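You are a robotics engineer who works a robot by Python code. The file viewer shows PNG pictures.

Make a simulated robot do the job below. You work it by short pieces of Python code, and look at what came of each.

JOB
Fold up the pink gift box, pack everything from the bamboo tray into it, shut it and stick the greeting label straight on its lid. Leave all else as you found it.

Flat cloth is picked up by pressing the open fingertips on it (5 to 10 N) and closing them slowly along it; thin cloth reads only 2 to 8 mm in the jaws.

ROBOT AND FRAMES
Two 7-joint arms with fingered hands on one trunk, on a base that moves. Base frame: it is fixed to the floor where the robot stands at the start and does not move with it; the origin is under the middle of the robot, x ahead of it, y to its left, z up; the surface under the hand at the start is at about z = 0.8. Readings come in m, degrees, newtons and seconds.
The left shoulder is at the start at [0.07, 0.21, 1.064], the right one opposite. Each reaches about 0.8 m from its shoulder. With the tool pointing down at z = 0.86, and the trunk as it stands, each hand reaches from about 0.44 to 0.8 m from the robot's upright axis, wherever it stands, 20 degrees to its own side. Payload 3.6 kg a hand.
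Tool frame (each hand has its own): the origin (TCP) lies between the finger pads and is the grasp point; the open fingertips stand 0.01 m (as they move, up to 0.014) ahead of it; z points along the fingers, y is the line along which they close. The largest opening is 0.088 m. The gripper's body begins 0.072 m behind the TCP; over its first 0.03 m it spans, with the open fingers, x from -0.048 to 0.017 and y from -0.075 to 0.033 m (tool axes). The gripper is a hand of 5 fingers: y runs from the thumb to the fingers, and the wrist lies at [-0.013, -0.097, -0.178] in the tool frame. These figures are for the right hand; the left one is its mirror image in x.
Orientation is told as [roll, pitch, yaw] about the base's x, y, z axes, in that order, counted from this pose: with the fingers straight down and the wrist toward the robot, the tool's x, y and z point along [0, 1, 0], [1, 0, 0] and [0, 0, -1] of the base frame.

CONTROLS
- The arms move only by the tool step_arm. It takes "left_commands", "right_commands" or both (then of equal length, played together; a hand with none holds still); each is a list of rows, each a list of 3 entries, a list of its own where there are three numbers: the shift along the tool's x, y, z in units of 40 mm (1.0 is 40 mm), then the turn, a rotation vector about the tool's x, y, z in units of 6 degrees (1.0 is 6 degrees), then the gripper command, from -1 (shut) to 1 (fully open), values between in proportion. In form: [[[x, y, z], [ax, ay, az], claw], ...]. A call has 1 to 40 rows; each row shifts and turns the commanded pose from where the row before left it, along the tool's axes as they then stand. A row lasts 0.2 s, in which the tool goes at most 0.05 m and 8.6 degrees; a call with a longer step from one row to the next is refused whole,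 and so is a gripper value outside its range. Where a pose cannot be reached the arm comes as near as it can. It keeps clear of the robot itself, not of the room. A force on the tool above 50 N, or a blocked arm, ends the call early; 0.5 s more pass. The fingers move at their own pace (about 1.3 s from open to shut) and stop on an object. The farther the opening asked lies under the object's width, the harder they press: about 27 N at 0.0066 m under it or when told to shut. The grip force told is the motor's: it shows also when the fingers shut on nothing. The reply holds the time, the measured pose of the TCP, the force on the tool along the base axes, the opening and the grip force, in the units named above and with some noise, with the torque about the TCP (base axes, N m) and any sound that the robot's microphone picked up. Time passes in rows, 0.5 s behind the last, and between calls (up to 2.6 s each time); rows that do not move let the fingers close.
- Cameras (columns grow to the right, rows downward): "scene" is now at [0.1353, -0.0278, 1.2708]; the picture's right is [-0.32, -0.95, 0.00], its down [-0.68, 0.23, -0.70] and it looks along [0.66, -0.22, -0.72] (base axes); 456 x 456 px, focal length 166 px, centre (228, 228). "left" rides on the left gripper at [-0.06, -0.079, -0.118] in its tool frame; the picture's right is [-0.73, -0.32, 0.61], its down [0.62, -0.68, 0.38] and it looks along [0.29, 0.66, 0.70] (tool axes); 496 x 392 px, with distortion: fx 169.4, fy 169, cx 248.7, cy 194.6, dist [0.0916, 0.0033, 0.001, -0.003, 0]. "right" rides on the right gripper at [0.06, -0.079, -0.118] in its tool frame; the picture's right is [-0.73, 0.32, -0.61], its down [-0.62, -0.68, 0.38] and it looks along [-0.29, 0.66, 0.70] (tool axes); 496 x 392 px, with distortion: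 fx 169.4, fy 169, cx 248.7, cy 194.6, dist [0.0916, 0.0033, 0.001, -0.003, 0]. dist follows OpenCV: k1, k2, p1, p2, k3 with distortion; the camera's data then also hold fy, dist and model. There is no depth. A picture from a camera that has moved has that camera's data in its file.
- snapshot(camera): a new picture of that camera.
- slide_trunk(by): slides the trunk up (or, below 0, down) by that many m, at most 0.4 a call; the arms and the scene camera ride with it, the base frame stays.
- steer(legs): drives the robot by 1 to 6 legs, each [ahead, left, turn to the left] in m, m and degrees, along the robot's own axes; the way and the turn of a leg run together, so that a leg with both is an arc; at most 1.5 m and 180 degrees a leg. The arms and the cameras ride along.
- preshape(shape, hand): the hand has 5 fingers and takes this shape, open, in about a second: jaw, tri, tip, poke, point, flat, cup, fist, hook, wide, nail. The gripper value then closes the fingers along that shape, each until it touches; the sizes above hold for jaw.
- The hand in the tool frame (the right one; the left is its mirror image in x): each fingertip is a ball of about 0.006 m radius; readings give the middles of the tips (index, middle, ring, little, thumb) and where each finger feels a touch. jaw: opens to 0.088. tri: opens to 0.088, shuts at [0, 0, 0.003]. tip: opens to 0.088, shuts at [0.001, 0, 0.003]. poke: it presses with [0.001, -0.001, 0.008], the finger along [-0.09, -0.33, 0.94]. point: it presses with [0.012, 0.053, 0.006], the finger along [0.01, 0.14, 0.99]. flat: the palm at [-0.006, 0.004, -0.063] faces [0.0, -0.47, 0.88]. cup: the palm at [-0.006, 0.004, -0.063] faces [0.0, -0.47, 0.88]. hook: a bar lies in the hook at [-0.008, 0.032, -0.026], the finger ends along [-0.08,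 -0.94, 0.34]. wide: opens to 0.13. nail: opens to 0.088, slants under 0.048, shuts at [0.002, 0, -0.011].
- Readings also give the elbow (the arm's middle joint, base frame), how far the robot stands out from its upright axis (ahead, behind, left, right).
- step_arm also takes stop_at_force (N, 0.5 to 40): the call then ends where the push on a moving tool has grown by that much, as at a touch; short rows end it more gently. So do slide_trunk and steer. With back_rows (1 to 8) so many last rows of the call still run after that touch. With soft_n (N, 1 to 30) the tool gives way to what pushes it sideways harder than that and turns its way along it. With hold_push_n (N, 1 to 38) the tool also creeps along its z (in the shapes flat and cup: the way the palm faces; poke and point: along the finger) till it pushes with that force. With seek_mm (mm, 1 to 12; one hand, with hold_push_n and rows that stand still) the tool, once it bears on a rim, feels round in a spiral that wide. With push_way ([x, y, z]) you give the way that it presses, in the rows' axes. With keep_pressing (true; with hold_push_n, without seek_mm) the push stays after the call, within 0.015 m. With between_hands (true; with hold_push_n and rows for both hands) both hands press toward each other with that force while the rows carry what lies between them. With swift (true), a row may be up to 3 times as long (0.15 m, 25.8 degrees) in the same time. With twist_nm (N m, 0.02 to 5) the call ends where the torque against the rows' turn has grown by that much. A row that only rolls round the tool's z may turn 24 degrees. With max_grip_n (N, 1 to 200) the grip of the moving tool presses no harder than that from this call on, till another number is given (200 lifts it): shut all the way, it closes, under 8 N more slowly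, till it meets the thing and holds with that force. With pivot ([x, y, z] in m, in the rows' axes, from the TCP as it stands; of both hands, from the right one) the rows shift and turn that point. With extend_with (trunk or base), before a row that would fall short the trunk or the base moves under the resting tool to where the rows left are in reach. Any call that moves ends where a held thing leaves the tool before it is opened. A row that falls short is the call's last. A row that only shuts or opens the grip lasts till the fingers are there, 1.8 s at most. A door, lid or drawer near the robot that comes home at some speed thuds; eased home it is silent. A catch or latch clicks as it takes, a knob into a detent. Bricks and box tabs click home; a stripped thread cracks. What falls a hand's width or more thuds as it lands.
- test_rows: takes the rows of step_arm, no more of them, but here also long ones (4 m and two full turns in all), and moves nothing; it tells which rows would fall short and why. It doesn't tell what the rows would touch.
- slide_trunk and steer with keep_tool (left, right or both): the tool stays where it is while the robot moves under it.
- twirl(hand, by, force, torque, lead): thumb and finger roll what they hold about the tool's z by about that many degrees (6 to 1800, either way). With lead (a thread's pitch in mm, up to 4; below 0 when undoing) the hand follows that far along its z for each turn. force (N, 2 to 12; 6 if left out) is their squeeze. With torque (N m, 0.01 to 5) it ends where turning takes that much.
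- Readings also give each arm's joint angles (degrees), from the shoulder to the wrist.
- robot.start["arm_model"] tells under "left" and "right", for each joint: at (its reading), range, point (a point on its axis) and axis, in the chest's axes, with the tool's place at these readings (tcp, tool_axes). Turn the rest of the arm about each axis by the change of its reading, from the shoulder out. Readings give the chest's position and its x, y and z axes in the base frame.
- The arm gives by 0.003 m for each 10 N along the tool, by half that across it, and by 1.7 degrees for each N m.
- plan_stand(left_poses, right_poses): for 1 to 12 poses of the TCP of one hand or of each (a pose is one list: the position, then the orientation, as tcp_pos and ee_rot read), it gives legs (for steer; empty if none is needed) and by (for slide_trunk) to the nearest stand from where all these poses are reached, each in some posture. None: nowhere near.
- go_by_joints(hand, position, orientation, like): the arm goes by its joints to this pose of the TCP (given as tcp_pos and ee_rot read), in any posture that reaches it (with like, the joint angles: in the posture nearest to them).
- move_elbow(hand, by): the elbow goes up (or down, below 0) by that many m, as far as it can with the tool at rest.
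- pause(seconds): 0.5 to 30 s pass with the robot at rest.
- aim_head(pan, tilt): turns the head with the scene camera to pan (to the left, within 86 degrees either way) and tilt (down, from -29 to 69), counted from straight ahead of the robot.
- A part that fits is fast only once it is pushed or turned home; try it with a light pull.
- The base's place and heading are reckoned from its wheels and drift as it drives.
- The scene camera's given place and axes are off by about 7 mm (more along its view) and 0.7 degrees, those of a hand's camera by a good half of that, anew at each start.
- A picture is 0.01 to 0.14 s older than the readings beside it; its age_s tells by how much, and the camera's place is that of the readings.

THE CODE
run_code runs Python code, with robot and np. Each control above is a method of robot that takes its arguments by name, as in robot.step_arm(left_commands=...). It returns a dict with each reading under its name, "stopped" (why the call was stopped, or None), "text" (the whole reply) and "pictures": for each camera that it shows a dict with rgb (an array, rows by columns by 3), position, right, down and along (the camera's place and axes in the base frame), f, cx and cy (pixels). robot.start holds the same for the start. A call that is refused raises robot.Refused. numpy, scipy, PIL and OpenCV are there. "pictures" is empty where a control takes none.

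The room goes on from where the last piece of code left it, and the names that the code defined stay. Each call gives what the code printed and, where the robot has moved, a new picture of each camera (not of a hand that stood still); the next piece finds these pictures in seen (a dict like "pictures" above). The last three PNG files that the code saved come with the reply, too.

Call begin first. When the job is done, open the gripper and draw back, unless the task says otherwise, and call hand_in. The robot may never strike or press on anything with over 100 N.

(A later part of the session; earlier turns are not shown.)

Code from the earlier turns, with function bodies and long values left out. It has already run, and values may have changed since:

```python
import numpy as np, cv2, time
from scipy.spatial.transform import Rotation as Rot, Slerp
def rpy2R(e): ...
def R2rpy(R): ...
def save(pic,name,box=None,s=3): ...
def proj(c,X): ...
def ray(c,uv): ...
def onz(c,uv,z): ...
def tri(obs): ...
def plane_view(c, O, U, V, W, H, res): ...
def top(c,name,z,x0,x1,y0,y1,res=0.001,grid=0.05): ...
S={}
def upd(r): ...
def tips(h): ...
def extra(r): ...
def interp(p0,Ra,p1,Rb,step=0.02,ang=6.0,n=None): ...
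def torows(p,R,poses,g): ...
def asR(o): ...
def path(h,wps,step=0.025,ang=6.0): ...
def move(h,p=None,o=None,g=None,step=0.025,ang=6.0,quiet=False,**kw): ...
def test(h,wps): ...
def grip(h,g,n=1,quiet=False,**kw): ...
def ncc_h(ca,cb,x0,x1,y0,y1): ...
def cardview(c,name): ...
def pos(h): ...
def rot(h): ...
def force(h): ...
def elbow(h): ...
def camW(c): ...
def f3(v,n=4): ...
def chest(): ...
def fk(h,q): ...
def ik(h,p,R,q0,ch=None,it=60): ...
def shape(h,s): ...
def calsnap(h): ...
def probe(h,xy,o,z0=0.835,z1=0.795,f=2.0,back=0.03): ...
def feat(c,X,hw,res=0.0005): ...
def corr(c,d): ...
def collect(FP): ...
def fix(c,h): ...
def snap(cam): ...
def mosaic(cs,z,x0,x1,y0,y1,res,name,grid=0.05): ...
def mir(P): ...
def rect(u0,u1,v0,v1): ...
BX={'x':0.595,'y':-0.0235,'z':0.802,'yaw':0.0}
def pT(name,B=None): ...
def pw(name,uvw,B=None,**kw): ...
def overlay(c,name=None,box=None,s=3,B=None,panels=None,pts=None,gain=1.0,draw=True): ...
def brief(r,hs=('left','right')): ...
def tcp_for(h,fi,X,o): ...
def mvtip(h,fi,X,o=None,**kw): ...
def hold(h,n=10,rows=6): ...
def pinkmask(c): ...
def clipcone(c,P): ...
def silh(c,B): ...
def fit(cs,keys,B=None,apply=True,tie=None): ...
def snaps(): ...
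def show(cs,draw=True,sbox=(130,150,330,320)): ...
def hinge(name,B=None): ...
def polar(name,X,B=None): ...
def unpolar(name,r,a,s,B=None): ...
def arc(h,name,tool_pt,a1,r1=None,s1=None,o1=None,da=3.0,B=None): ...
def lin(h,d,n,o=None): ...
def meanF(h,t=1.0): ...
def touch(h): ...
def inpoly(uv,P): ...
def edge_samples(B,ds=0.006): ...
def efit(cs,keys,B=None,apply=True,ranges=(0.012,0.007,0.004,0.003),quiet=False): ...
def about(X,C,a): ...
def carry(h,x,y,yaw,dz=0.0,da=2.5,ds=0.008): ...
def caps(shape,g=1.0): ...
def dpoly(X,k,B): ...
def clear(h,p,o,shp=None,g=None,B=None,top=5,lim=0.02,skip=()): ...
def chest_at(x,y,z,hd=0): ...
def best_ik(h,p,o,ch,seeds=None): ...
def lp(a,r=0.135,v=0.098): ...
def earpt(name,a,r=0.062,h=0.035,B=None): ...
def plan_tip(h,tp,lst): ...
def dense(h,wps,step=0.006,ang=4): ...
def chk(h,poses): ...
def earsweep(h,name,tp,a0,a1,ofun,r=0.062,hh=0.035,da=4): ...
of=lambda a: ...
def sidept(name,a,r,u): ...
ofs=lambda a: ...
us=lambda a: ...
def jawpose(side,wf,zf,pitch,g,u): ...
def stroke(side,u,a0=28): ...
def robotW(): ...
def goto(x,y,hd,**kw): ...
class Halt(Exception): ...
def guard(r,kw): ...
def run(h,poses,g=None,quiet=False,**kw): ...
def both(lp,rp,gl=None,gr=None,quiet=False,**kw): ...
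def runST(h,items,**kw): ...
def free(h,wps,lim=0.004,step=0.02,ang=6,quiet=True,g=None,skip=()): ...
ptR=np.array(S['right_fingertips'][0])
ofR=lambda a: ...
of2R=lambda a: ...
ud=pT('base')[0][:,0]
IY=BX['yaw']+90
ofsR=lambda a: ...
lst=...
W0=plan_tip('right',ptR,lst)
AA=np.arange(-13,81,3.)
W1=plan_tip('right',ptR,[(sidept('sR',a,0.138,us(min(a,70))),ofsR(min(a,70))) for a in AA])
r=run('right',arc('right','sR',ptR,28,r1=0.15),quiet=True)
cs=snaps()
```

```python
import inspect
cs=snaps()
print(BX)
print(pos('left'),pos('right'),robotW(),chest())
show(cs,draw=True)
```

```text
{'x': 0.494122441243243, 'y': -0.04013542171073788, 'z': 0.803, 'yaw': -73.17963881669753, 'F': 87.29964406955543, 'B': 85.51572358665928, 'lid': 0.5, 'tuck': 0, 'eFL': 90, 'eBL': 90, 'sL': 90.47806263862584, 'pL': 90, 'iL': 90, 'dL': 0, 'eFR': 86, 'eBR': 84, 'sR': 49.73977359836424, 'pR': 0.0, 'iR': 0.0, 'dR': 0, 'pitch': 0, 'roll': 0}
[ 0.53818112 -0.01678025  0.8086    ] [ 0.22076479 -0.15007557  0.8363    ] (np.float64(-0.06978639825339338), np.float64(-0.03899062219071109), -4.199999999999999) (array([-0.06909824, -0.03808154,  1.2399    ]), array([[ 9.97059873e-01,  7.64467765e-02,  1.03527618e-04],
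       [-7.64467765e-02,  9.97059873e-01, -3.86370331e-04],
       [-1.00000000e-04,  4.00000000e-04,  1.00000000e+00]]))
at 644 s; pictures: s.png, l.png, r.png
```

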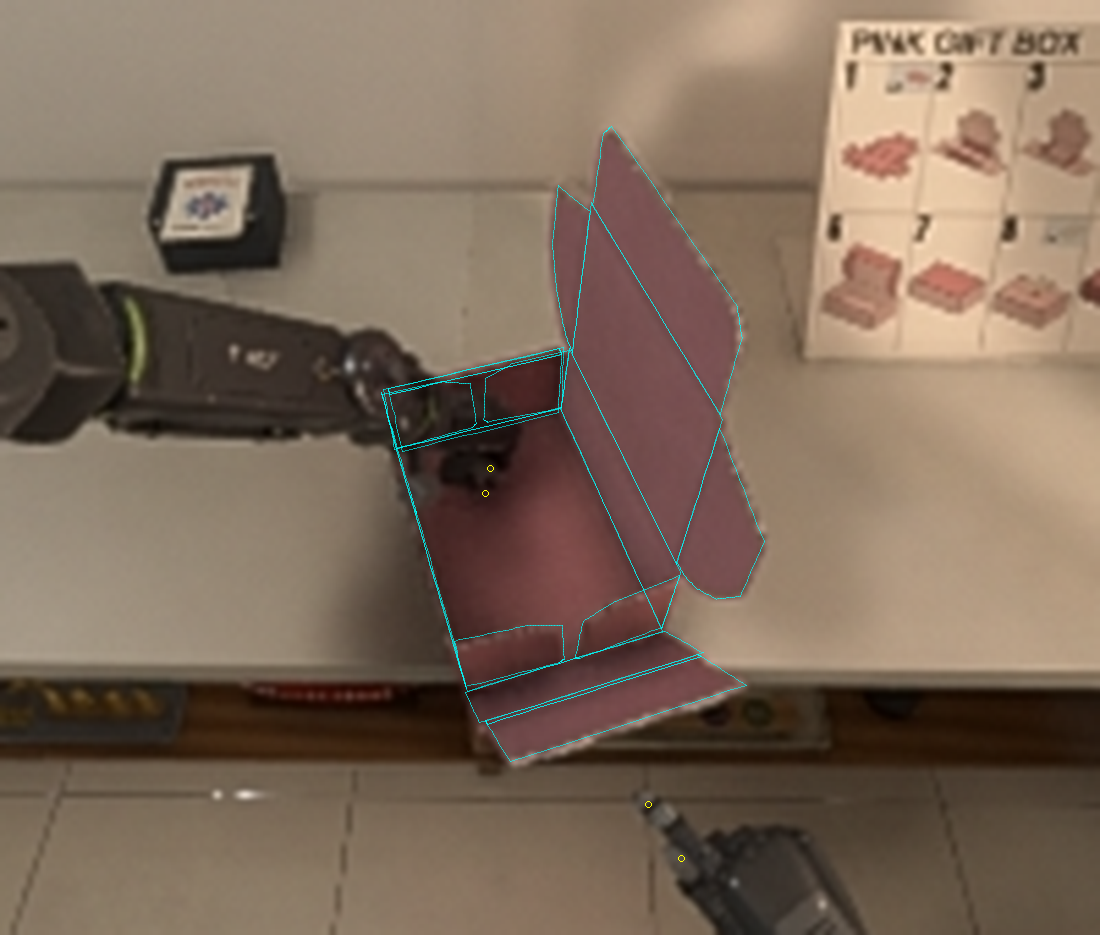

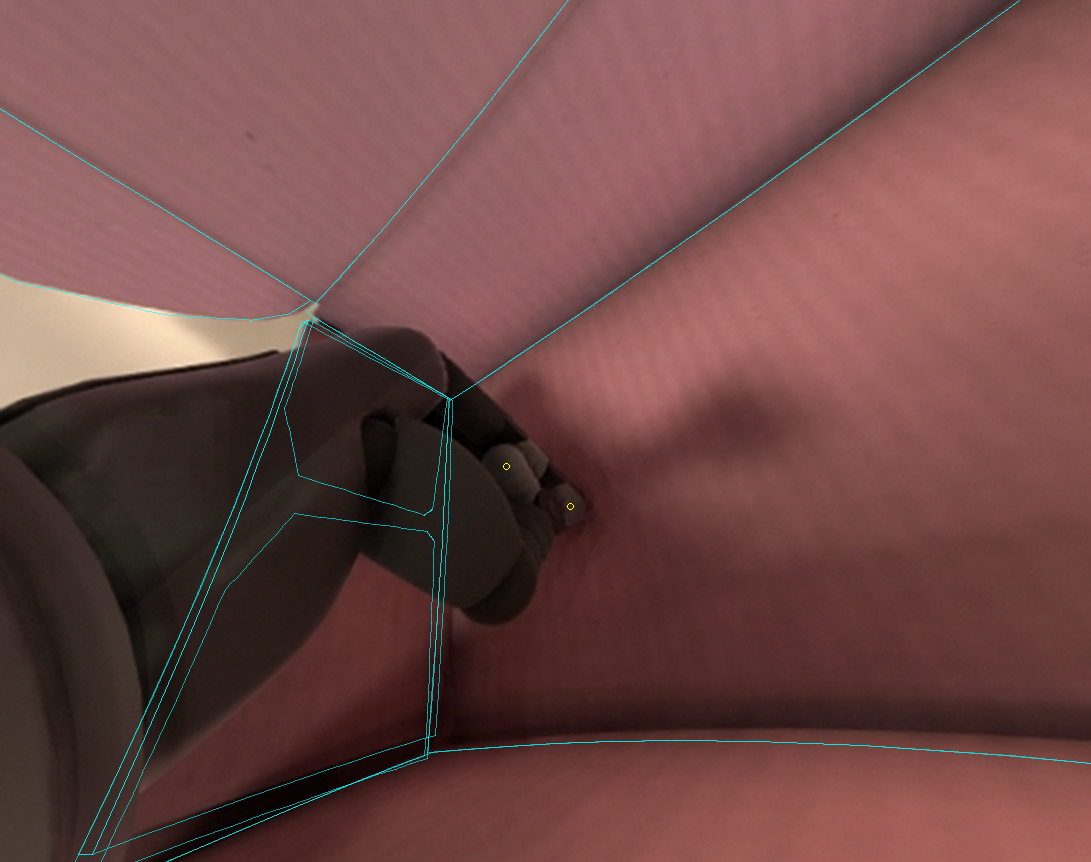

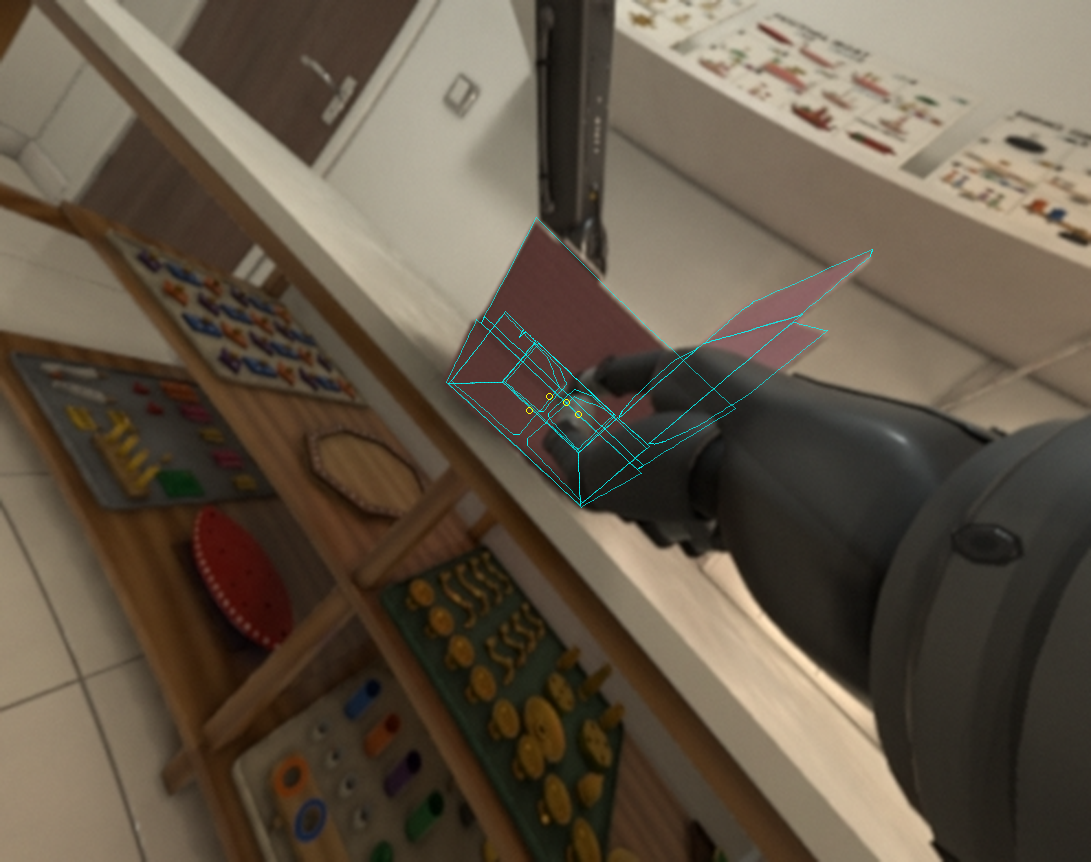

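```python
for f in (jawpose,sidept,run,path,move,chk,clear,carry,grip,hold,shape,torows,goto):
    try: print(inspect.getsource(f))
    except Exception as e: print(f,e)
ST=stroke('R',-0.012)
for s in ST[::4]: print(s[:3],f3(s[3][0]),round(s[4],2))
print(len(ST))
import os; print(os.listdir('.'))
```

```text
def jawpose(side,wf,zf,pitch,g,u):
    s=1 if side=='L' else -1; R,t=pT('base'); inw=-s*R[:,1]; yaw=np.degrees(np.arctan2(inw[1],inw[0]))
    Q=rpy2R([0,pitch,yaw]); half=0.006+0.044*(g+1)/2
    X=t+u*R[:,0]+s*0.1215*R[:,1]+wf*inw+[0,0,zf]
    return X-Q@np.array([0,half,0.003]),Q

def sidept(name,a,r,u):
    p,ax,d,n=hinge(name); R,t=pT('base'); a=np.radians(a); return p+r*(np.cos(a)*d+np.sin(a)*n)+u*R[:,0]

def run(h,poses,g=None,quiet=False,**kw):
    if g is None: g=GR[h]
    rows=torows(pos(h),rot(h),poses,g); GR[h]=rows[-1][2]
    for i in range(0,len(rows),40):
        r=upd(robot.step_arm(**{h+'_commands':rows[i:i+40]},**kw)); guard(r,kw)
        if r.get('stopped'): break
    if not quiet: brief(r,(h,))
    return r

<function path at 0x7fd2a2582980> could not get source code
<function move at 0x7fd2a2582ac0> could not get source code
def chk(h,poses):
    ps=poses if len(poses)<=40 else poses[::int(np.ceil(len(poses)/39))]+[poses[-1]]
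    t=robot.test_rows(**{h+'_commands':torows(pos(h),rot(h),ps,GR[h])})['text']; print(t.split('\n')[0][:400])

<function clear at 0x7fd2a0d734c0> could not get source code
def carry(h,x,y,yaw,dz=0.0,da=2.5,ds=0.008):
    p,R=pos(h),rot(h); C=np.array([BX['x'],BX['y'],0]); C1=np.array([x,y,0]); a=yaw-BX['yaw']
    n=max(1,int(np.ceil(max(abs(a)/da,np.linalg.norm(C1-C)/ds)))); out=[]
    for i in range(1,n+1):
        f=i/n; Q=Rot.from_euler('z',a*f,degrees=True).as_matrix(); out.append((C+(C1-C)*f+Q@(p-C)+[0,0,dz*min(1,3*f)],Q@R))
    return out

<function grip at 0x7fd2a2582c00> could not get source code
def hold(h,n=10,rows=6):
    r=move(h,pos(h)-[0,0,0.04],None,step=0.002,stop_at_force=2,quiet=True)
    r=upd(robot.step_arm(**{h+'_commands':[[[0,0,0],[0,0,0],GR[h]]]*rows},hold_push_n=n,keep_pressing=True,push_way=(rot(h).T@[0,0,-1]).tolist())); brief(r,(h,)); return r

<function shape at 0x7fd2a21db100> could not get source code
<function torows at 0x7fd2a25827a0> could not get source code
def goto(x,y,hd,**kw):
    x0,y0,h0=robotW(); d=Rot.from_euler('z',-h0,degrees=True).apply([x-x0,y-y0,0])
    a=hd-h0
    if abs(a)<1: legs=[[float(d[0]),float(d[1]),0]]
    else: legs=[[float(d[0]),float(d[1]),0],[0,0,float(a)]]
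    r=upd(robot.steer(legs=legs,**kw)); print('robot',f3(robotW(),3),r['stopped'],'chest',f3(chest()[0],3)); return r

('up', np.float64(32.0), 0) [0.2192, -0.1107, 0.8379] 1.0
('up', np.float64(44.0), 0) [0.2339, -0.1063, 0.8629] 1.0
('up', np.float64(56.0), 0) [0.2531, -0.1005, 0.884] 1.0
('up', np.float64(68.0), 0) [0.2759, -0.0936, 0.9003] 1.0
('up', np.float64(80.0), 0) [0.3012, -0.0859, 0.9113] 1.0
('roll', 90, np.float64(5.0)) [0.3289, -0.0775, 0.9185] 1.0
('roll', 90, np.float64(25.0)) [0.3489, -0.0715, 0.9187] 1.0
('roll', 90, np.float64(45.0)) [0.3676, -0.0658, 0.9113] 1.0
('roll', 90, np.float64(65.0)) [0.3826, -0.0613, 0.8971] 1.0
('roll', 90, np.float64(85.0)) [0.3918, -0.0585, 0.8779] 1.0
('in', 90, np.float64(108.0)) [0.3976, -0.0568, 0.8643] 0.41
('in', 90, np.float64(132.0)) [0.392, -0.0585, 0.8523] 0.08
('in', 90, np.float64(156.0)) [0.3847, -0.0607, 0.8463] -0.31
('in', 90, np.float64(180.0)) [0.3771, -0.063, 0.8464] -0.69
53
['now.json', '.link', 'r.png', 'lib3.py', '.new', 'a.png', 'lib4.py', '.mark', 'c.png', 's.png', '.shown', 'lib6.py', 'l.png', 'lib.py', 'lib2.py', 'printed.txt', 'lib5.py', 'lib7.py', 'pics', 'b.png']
at 644 s; pictures: none, as the robot has not moved
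```

```python
IYv=np.array([np.cos(np.radians(16.8)),np.sin(np.radians(16.8)),0])
print(f3(tips('right')[0]), Rot.from_matrix(rot('right')).as_euler('xyz',degrees=True))
free('right',[(pos('right')-0.035*IYv+[0,0,-0.005],rot('right'))])
shape('right','jaw')
p0,Q0=ST[0][3]
print(clear('right',p0,Q0))
free('right',[(p0-0.03*IYv,Q0),(p0,Q0)])
chk('right',[s[3] for s in ST])
cs=snaps(); show(cs,draw=True)
```

```text
[0.2499, -0.1181, 0.8686] [1.41899958e+02 7.86934870e-02 1.21838296e+02]
[]
every row is in reach
at 648 s; pictures: scene, right, s.png, l.png, r.png
```

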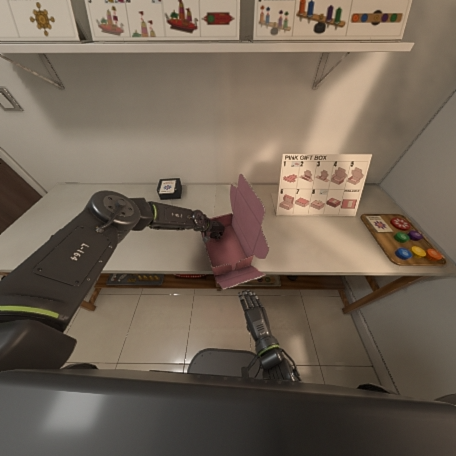

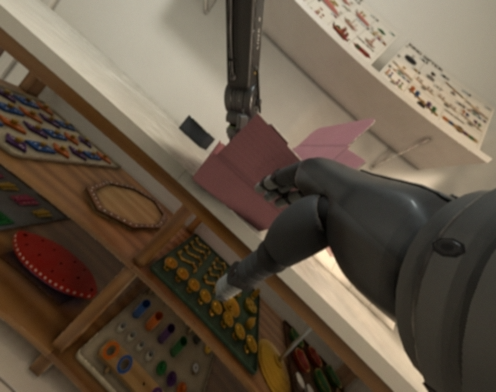

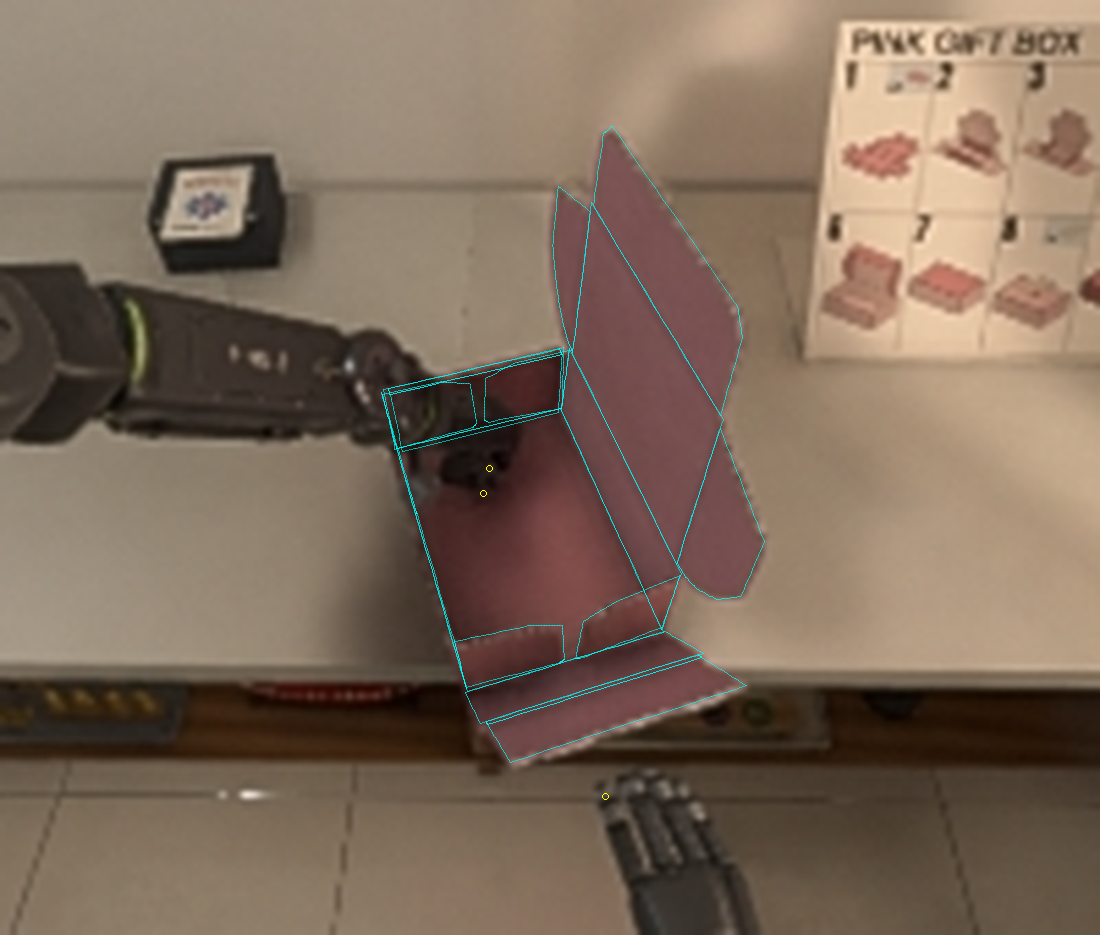

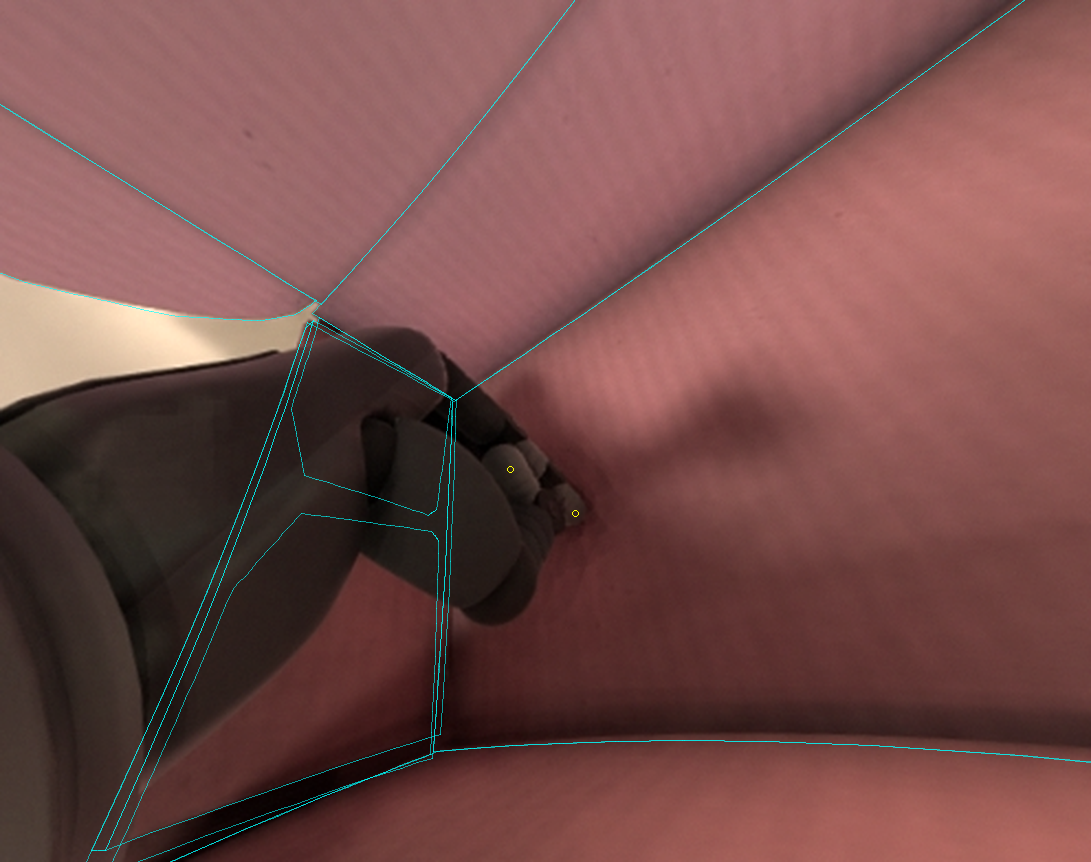

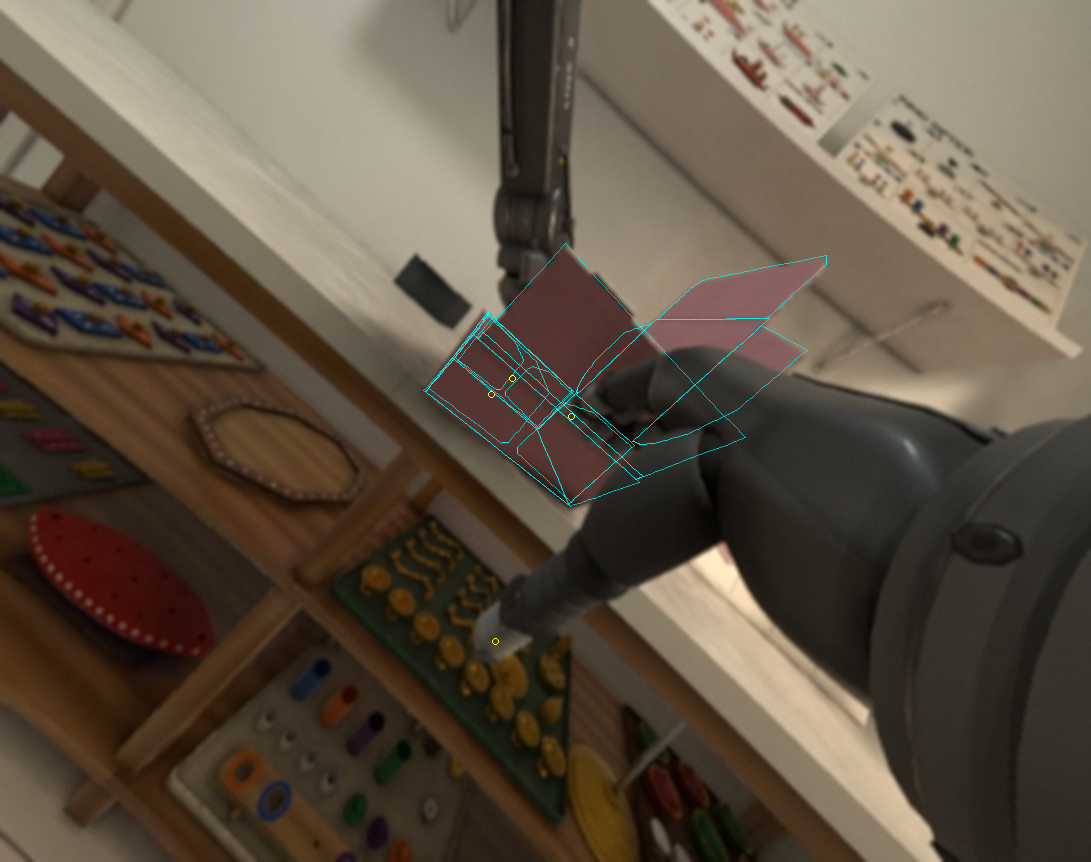

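```python
up=[s for s in ST if s[0]=='up']; ro=[s for s in ST if s[0]=='roll']; inn=[s for s in ST if s[0]=='in']
for s in ST[::3]:
    B=dict(sR=min(s[1],90),pR=min(s[2],90)/1.0 if s[2]<=90 else 90,iR=max(0,s[2]-90))
    print(s[:3],clear('right',s[3][0],s[3][1],None,s[4],B=B)[:4])
runST('right',up[:10]); runST('right',up[10:])
cs=snaps(); print(efit(cs,['x','y','yaw','sR','pR'])); show(cs,draw=True)
```

```text
('up', np.float64(32.0), 0) [(-6, 'f3_1', 'iR')]
('up', np.float64(41.0), 0) [(-3, 'f3_1', 'iR')]
('up', np.float64(50.0), 0) [(-1, 'f3_1', 'iR')]
('up', np.float64(59.0), 0) [(0, 'f0_1', 'iR')]
('up', np.float64(68.0), 0) [(0, 'f1_1', 'iR')]
('up', np.float64(77.0), 0) [(0, 'f1_1', 'iR')]
('up', np.float64(86.0), 0) [(0, 'f0_1', 'iR')]
('roll', 90, np.float64(10.0)) [(-1, 'f0_1', 'iR')]
('roll', 90, np.float64(25.0)) [(-1, 'f1_1', 'iR')]
('roll', 90, np.float64(40.0)) [(-1, 'f1_1', 'iR')]
('roll', 90, np.float64(55.0)) [(-1, 'f0_1', 'iR')]
('roll', 90, np.float64(70.0)) [(-1, 'f1_1', 'iR'), (19, 'th2', 'eFR')]
('roll', 90, np.float64(85.0)) [(-1, 'f0_1', 'iR'), (13, 'th2', 'eFR'), (15, 'th2', 'sR'), (18, 'th2', 'eBR')]
('in', 90, np.float64(102.0)) [(-3, 'th2', 'eFR'), (-1, 'f0_1', 'iR'), (-1, 'th2', 'sR'), (10, 'th1', 'pR')]
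('in', 90, np.float64(120.0)) [(-3, 'th2', 'eFR'), (-1, 'f0_1', 'iR'), (-1, 'th2', 'sR'), (9, 'th0', 'pR')]
('in', 90, np.float64(138.0)) [(-4, 'th2', 'eFR'), (-1, 'f1_1', 'iR'), (-1, 'th2', 'sR'), (9, 'th0', 'pR')]
('in', 90, np.float64(156.0)) [(-4, 'th2', 'eFR'), (-1, 'f0_1', 'iR'), (-1, 'th2', 'sR'), (9, 'th2', 'eBR')]
('in', 90, np.float64(174.0)) [(-4, 'th2', 'eFR'), (-1, 'f3_1', 'iR'), (-1, 'th2', 'sR'), (5, 'f0_0', 'pR')]
('up', np.float64(59.0), 0) err [-0.0, -1.6, -0.3] gap 0.0852 gf 0.0 ['right_touch: [-, [-0.0096, 0.0624, -0.0107], -, -, -]'] F [-0.12, -0.16, -0.06]
('up', np.float64(89.0), 0) err [1.5, 1.9, 0.5] gap 0.0855 gf 0.0 ['right_touch: [-, [-0.0055, 0.0527, 0.0088], -, -, -]'] F [-0.72, -0.01, -0.34]
efit x=0.4934 y=-0.0398 yaw=-73.4(0.1) sR=78.4(2.2) pR=-30.9(3.9) n 647 med 0.51
{'x': 0.49335149650037513, 'y': -0.03979634556069972, 'z': 0.803, 'yaw': -73.38257206119988, 'F': 87.29964406955543, 'B': 85.51572358665928, 'lid': 0.5, 'tuck': 0, 'eFL': 90, 'eBL': 90, 'sL': 90.47806263862584, 'pL': 90, 'iL': 90, 'dL': 0, 'eFR': 86, 'eBR': 84, 'sR': 78.43895782401776, 'pR': -30.92679468066965, 'iR': 0.0, 'dR': 0, 'pitch': 0, 'roll': 0}
at 655 s; pictures: scene, right, s.png, l.png, r.png
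```

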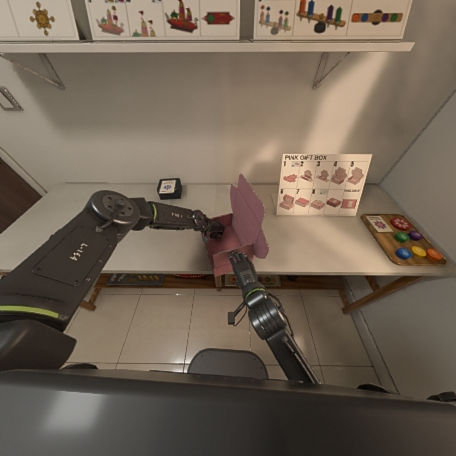

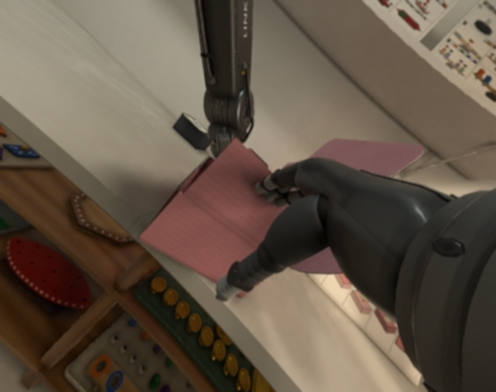

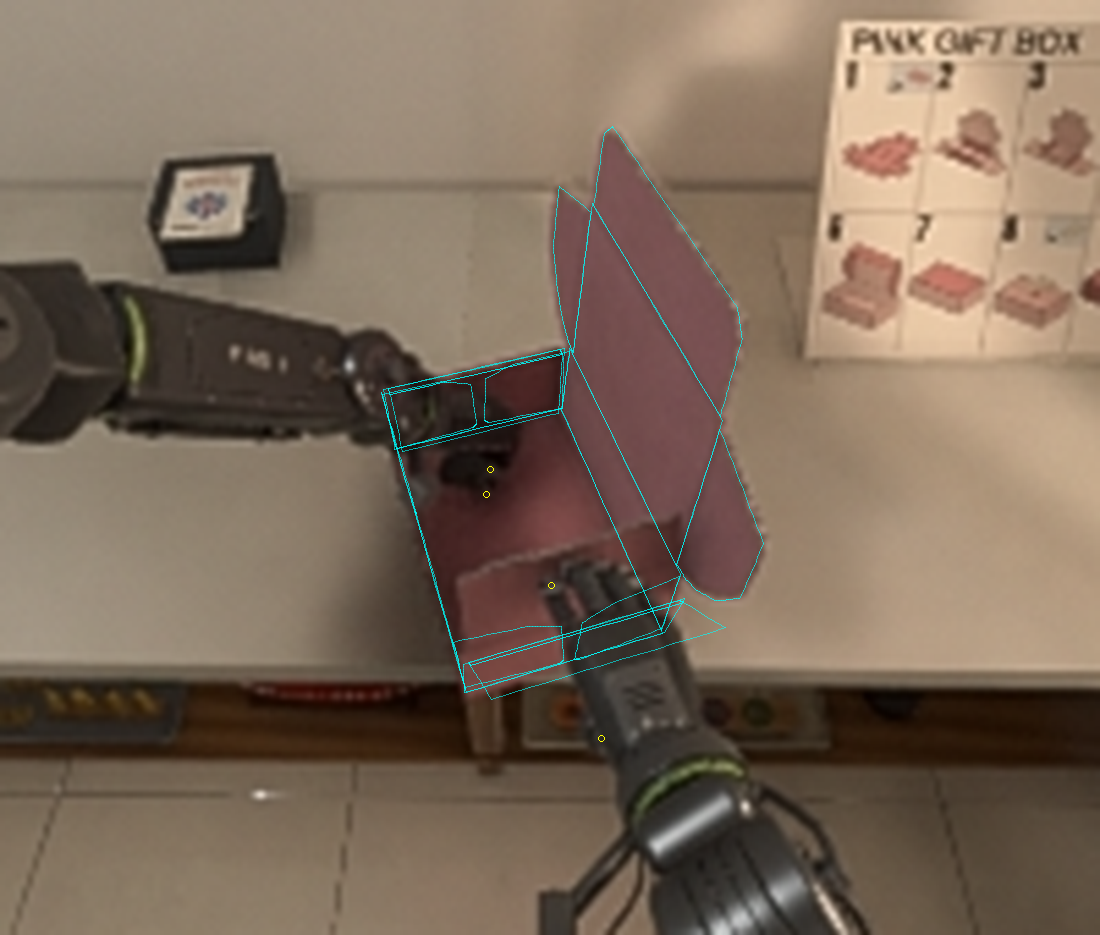

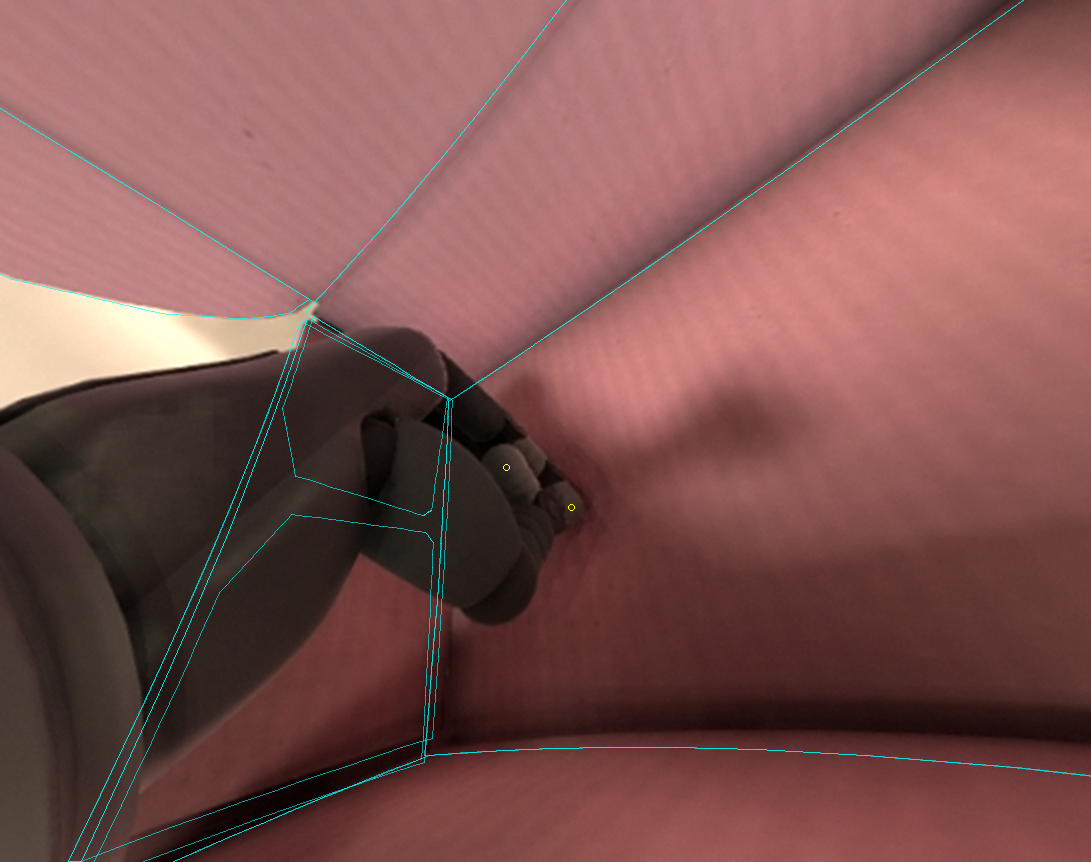

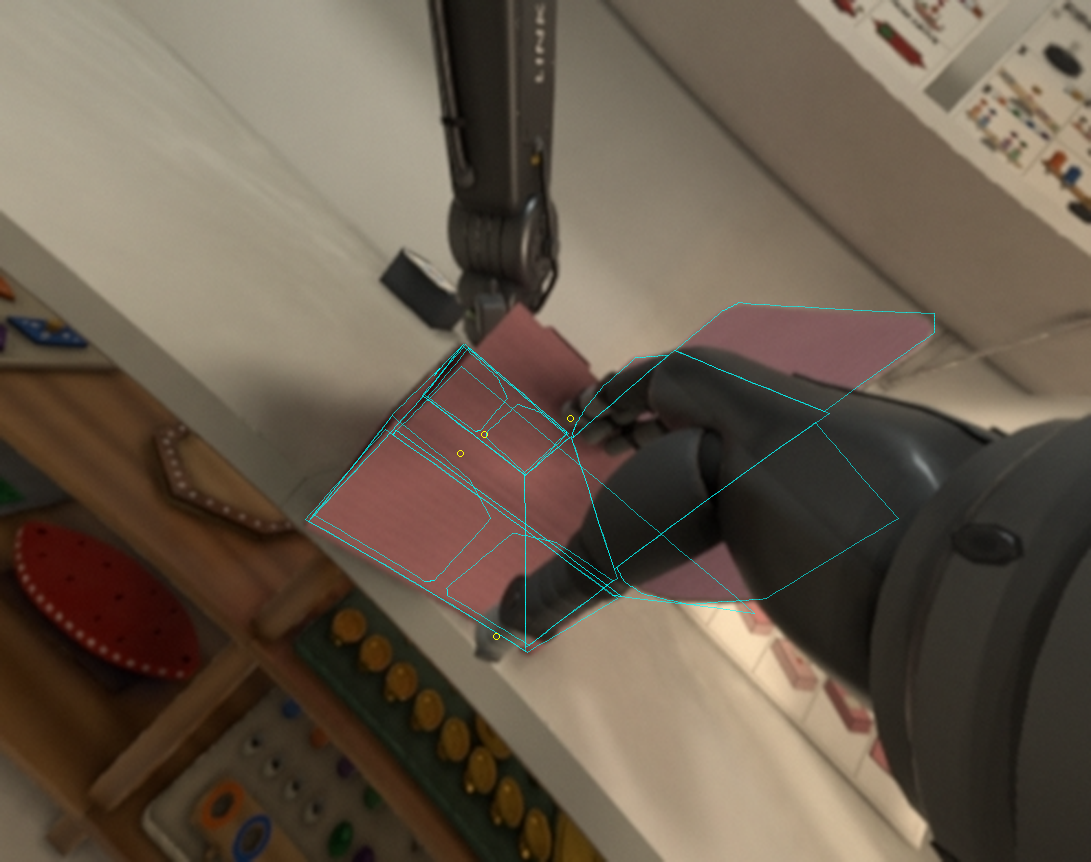

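```python
BX.update(sR=84,pR=8,iR=8)
runST('right',ro[:9])
cs=snaps(); BX.update(sR=88,pR=22,iR=24); print(efit(cs,['x','y','yaw','sR','pR','iR'])); show(cs,draw=True)
```

```text
('roll', 90, np.float64(45.0)) err [-1.8, -0.5, 0.9] gap 0.0856 gf 0.1 ['right_touch: [-, [-0.0067, 0.0549, 0.0086], -, -, -]'] F [-1.33, -0.48, 1.27]
efit x=0.4923 y=-0.0399 yaw=-73.4(0.1) sR=89.4(0.6) pR=-3.9(9.8) iR=54.3(9.5) n 705 med 0.65
{'x': 0.492291224711529, 'y': -0.039883397644170204, 'z': 0.803, 'yaw': -73.38503932580502, 'F': 87.29964406955543, 'B': 85.51572358665928, 'lid': 0.5, 'tuck': 0, 'eFL': 90, 'eBL': 90, 'sL': 90.47806263862584, 'pL': 90, 'iL': 90, 'dL': 0, 'eFR': 86, 'eBR': 84, 'sR': 89.44981576525059, 'pR': -3.8825903595561124, 'iR': 54.274713950037295, 'dR': 0, 'pitch': 0, 'roll': 0}
at 658 s; pictures: scene, right, s.png, l.png, r.png
```

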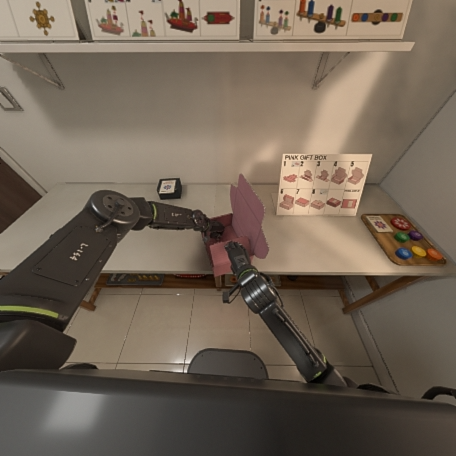

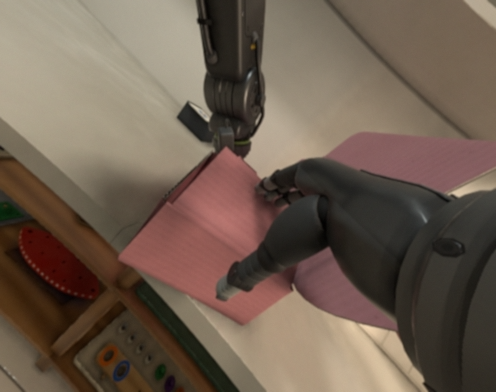

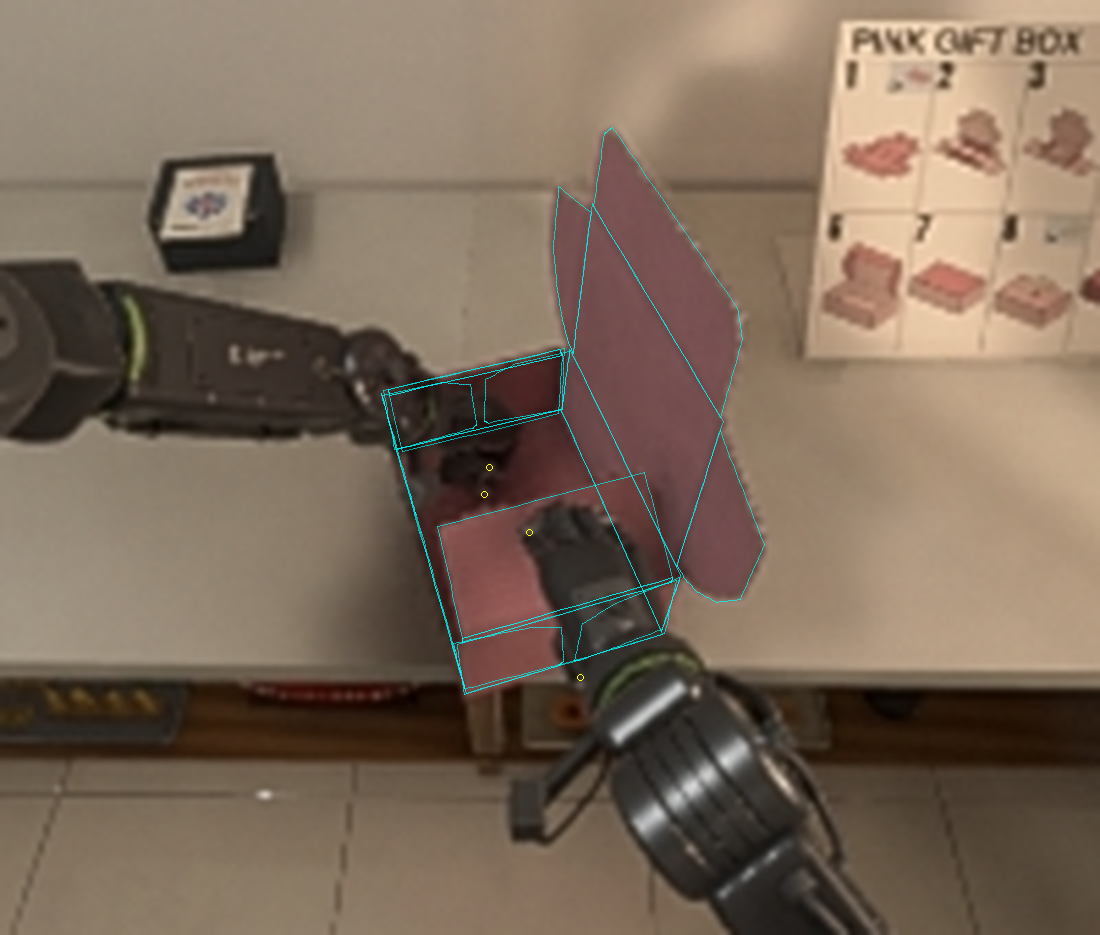

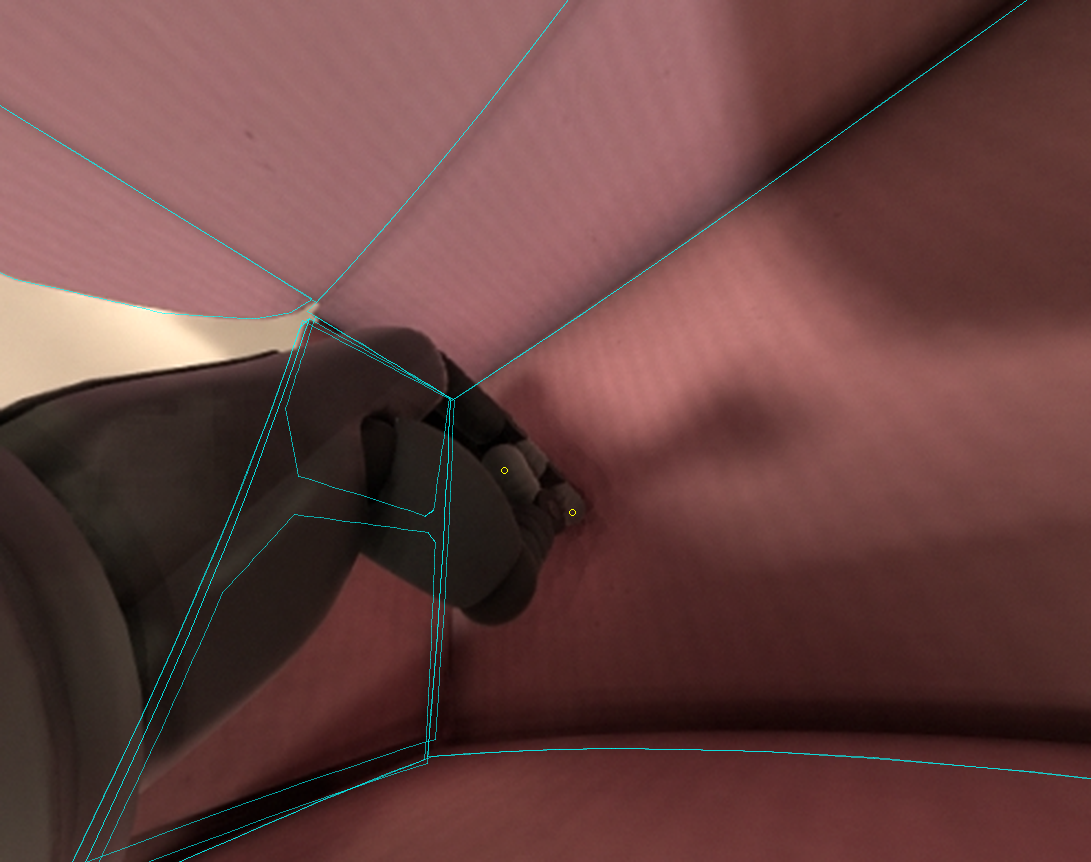

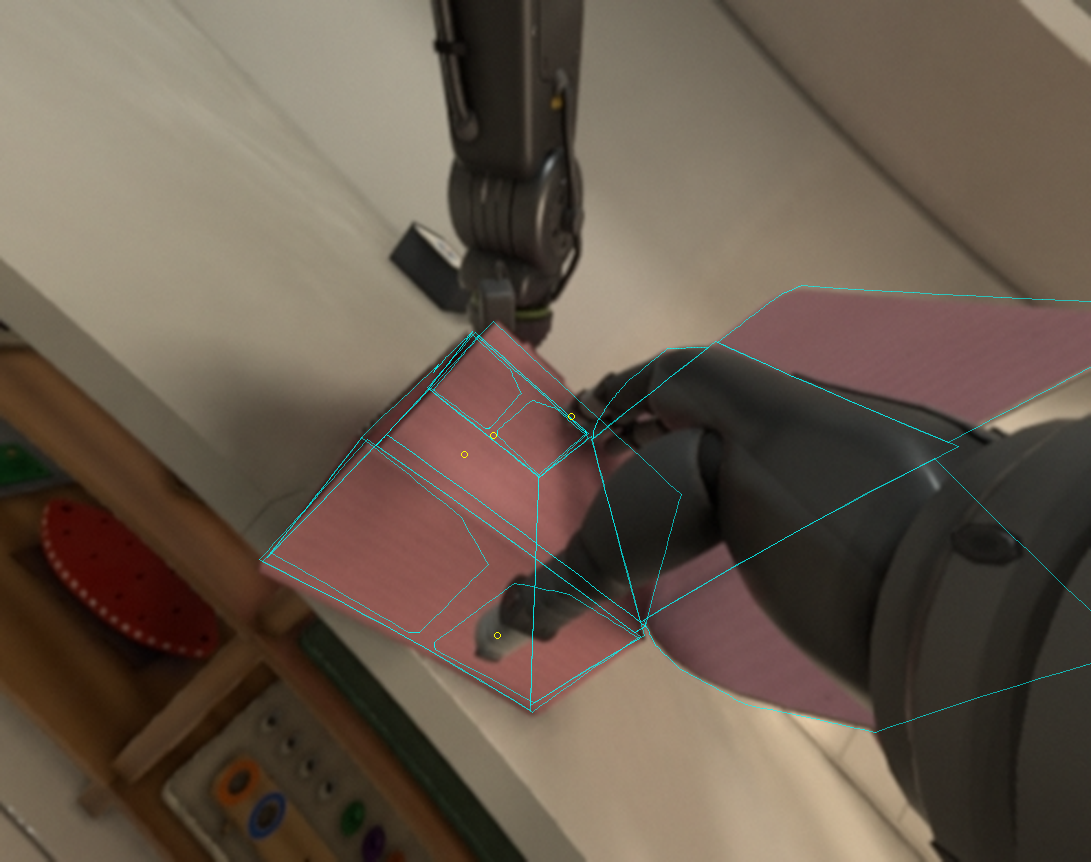

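```python
ST=stroke('R',-0.012); ro=[s for s in ST if s[0]=='roll']; inn=[s for s in ST if s[0]=='in']
runST('right',ro[9:])
runST('right',inn[:4],max_grip_n=20)
cs=snaps(); BX.update(sR=90,pR=60,iR=55); print(efit(cs,['x','y','yaw','sR'])); show(cs,draw=True)
```

```text
('roll', 90, np.float64(90.0)) err [0.3, -1.5, -1.8] gap 0.0856 gf 0.0 ['right_touch: [[0.0049, 0.0476, 0.007], [-0.0087, 0.0492, 0.0082], -, -, -]'] F [0.08, 0.33, 1.35]
('in', 90, np.float64(114.0)) err [-0.2, -0.1, -1.5] gap 0.0591 gf 5.0 ['right_touch: [[0.0054, 0.0338, 0.0073], [-0.0099, 0.0352, 0.008], -, -, [0.0002, -0.0301, 0.0048]]'] F [-1.66, -0.34, 0.44]
efit x=0.4922 y=-0.0401 yaw=-73.2(0.1) sR=91.2(0.3) n 743 med 0.53
{'x': 0.49220263502683154, 'y': -0.040054989929406336, 'z': 0.803, 'yaw': -73.20403782773865, 'F': 87.29964406955543, 'B': 85.51572358665928, 'lid': 0.5, 'tuck': 0, 'eFL': 90, 'eBL': 90, 'sL': 90.47806263862584, 'pL': 90, 'iL': 90, 'dL': 0, 'eFR': 86, 'eBR': 84, 'sR': 91.1831294781658, 'pR': 60, 'iR': 55, 'dR': 0, 'pitch': 0, 'roll': 0}
at 664 s; pictures: scene, right, s.png, l.png, r.png
```

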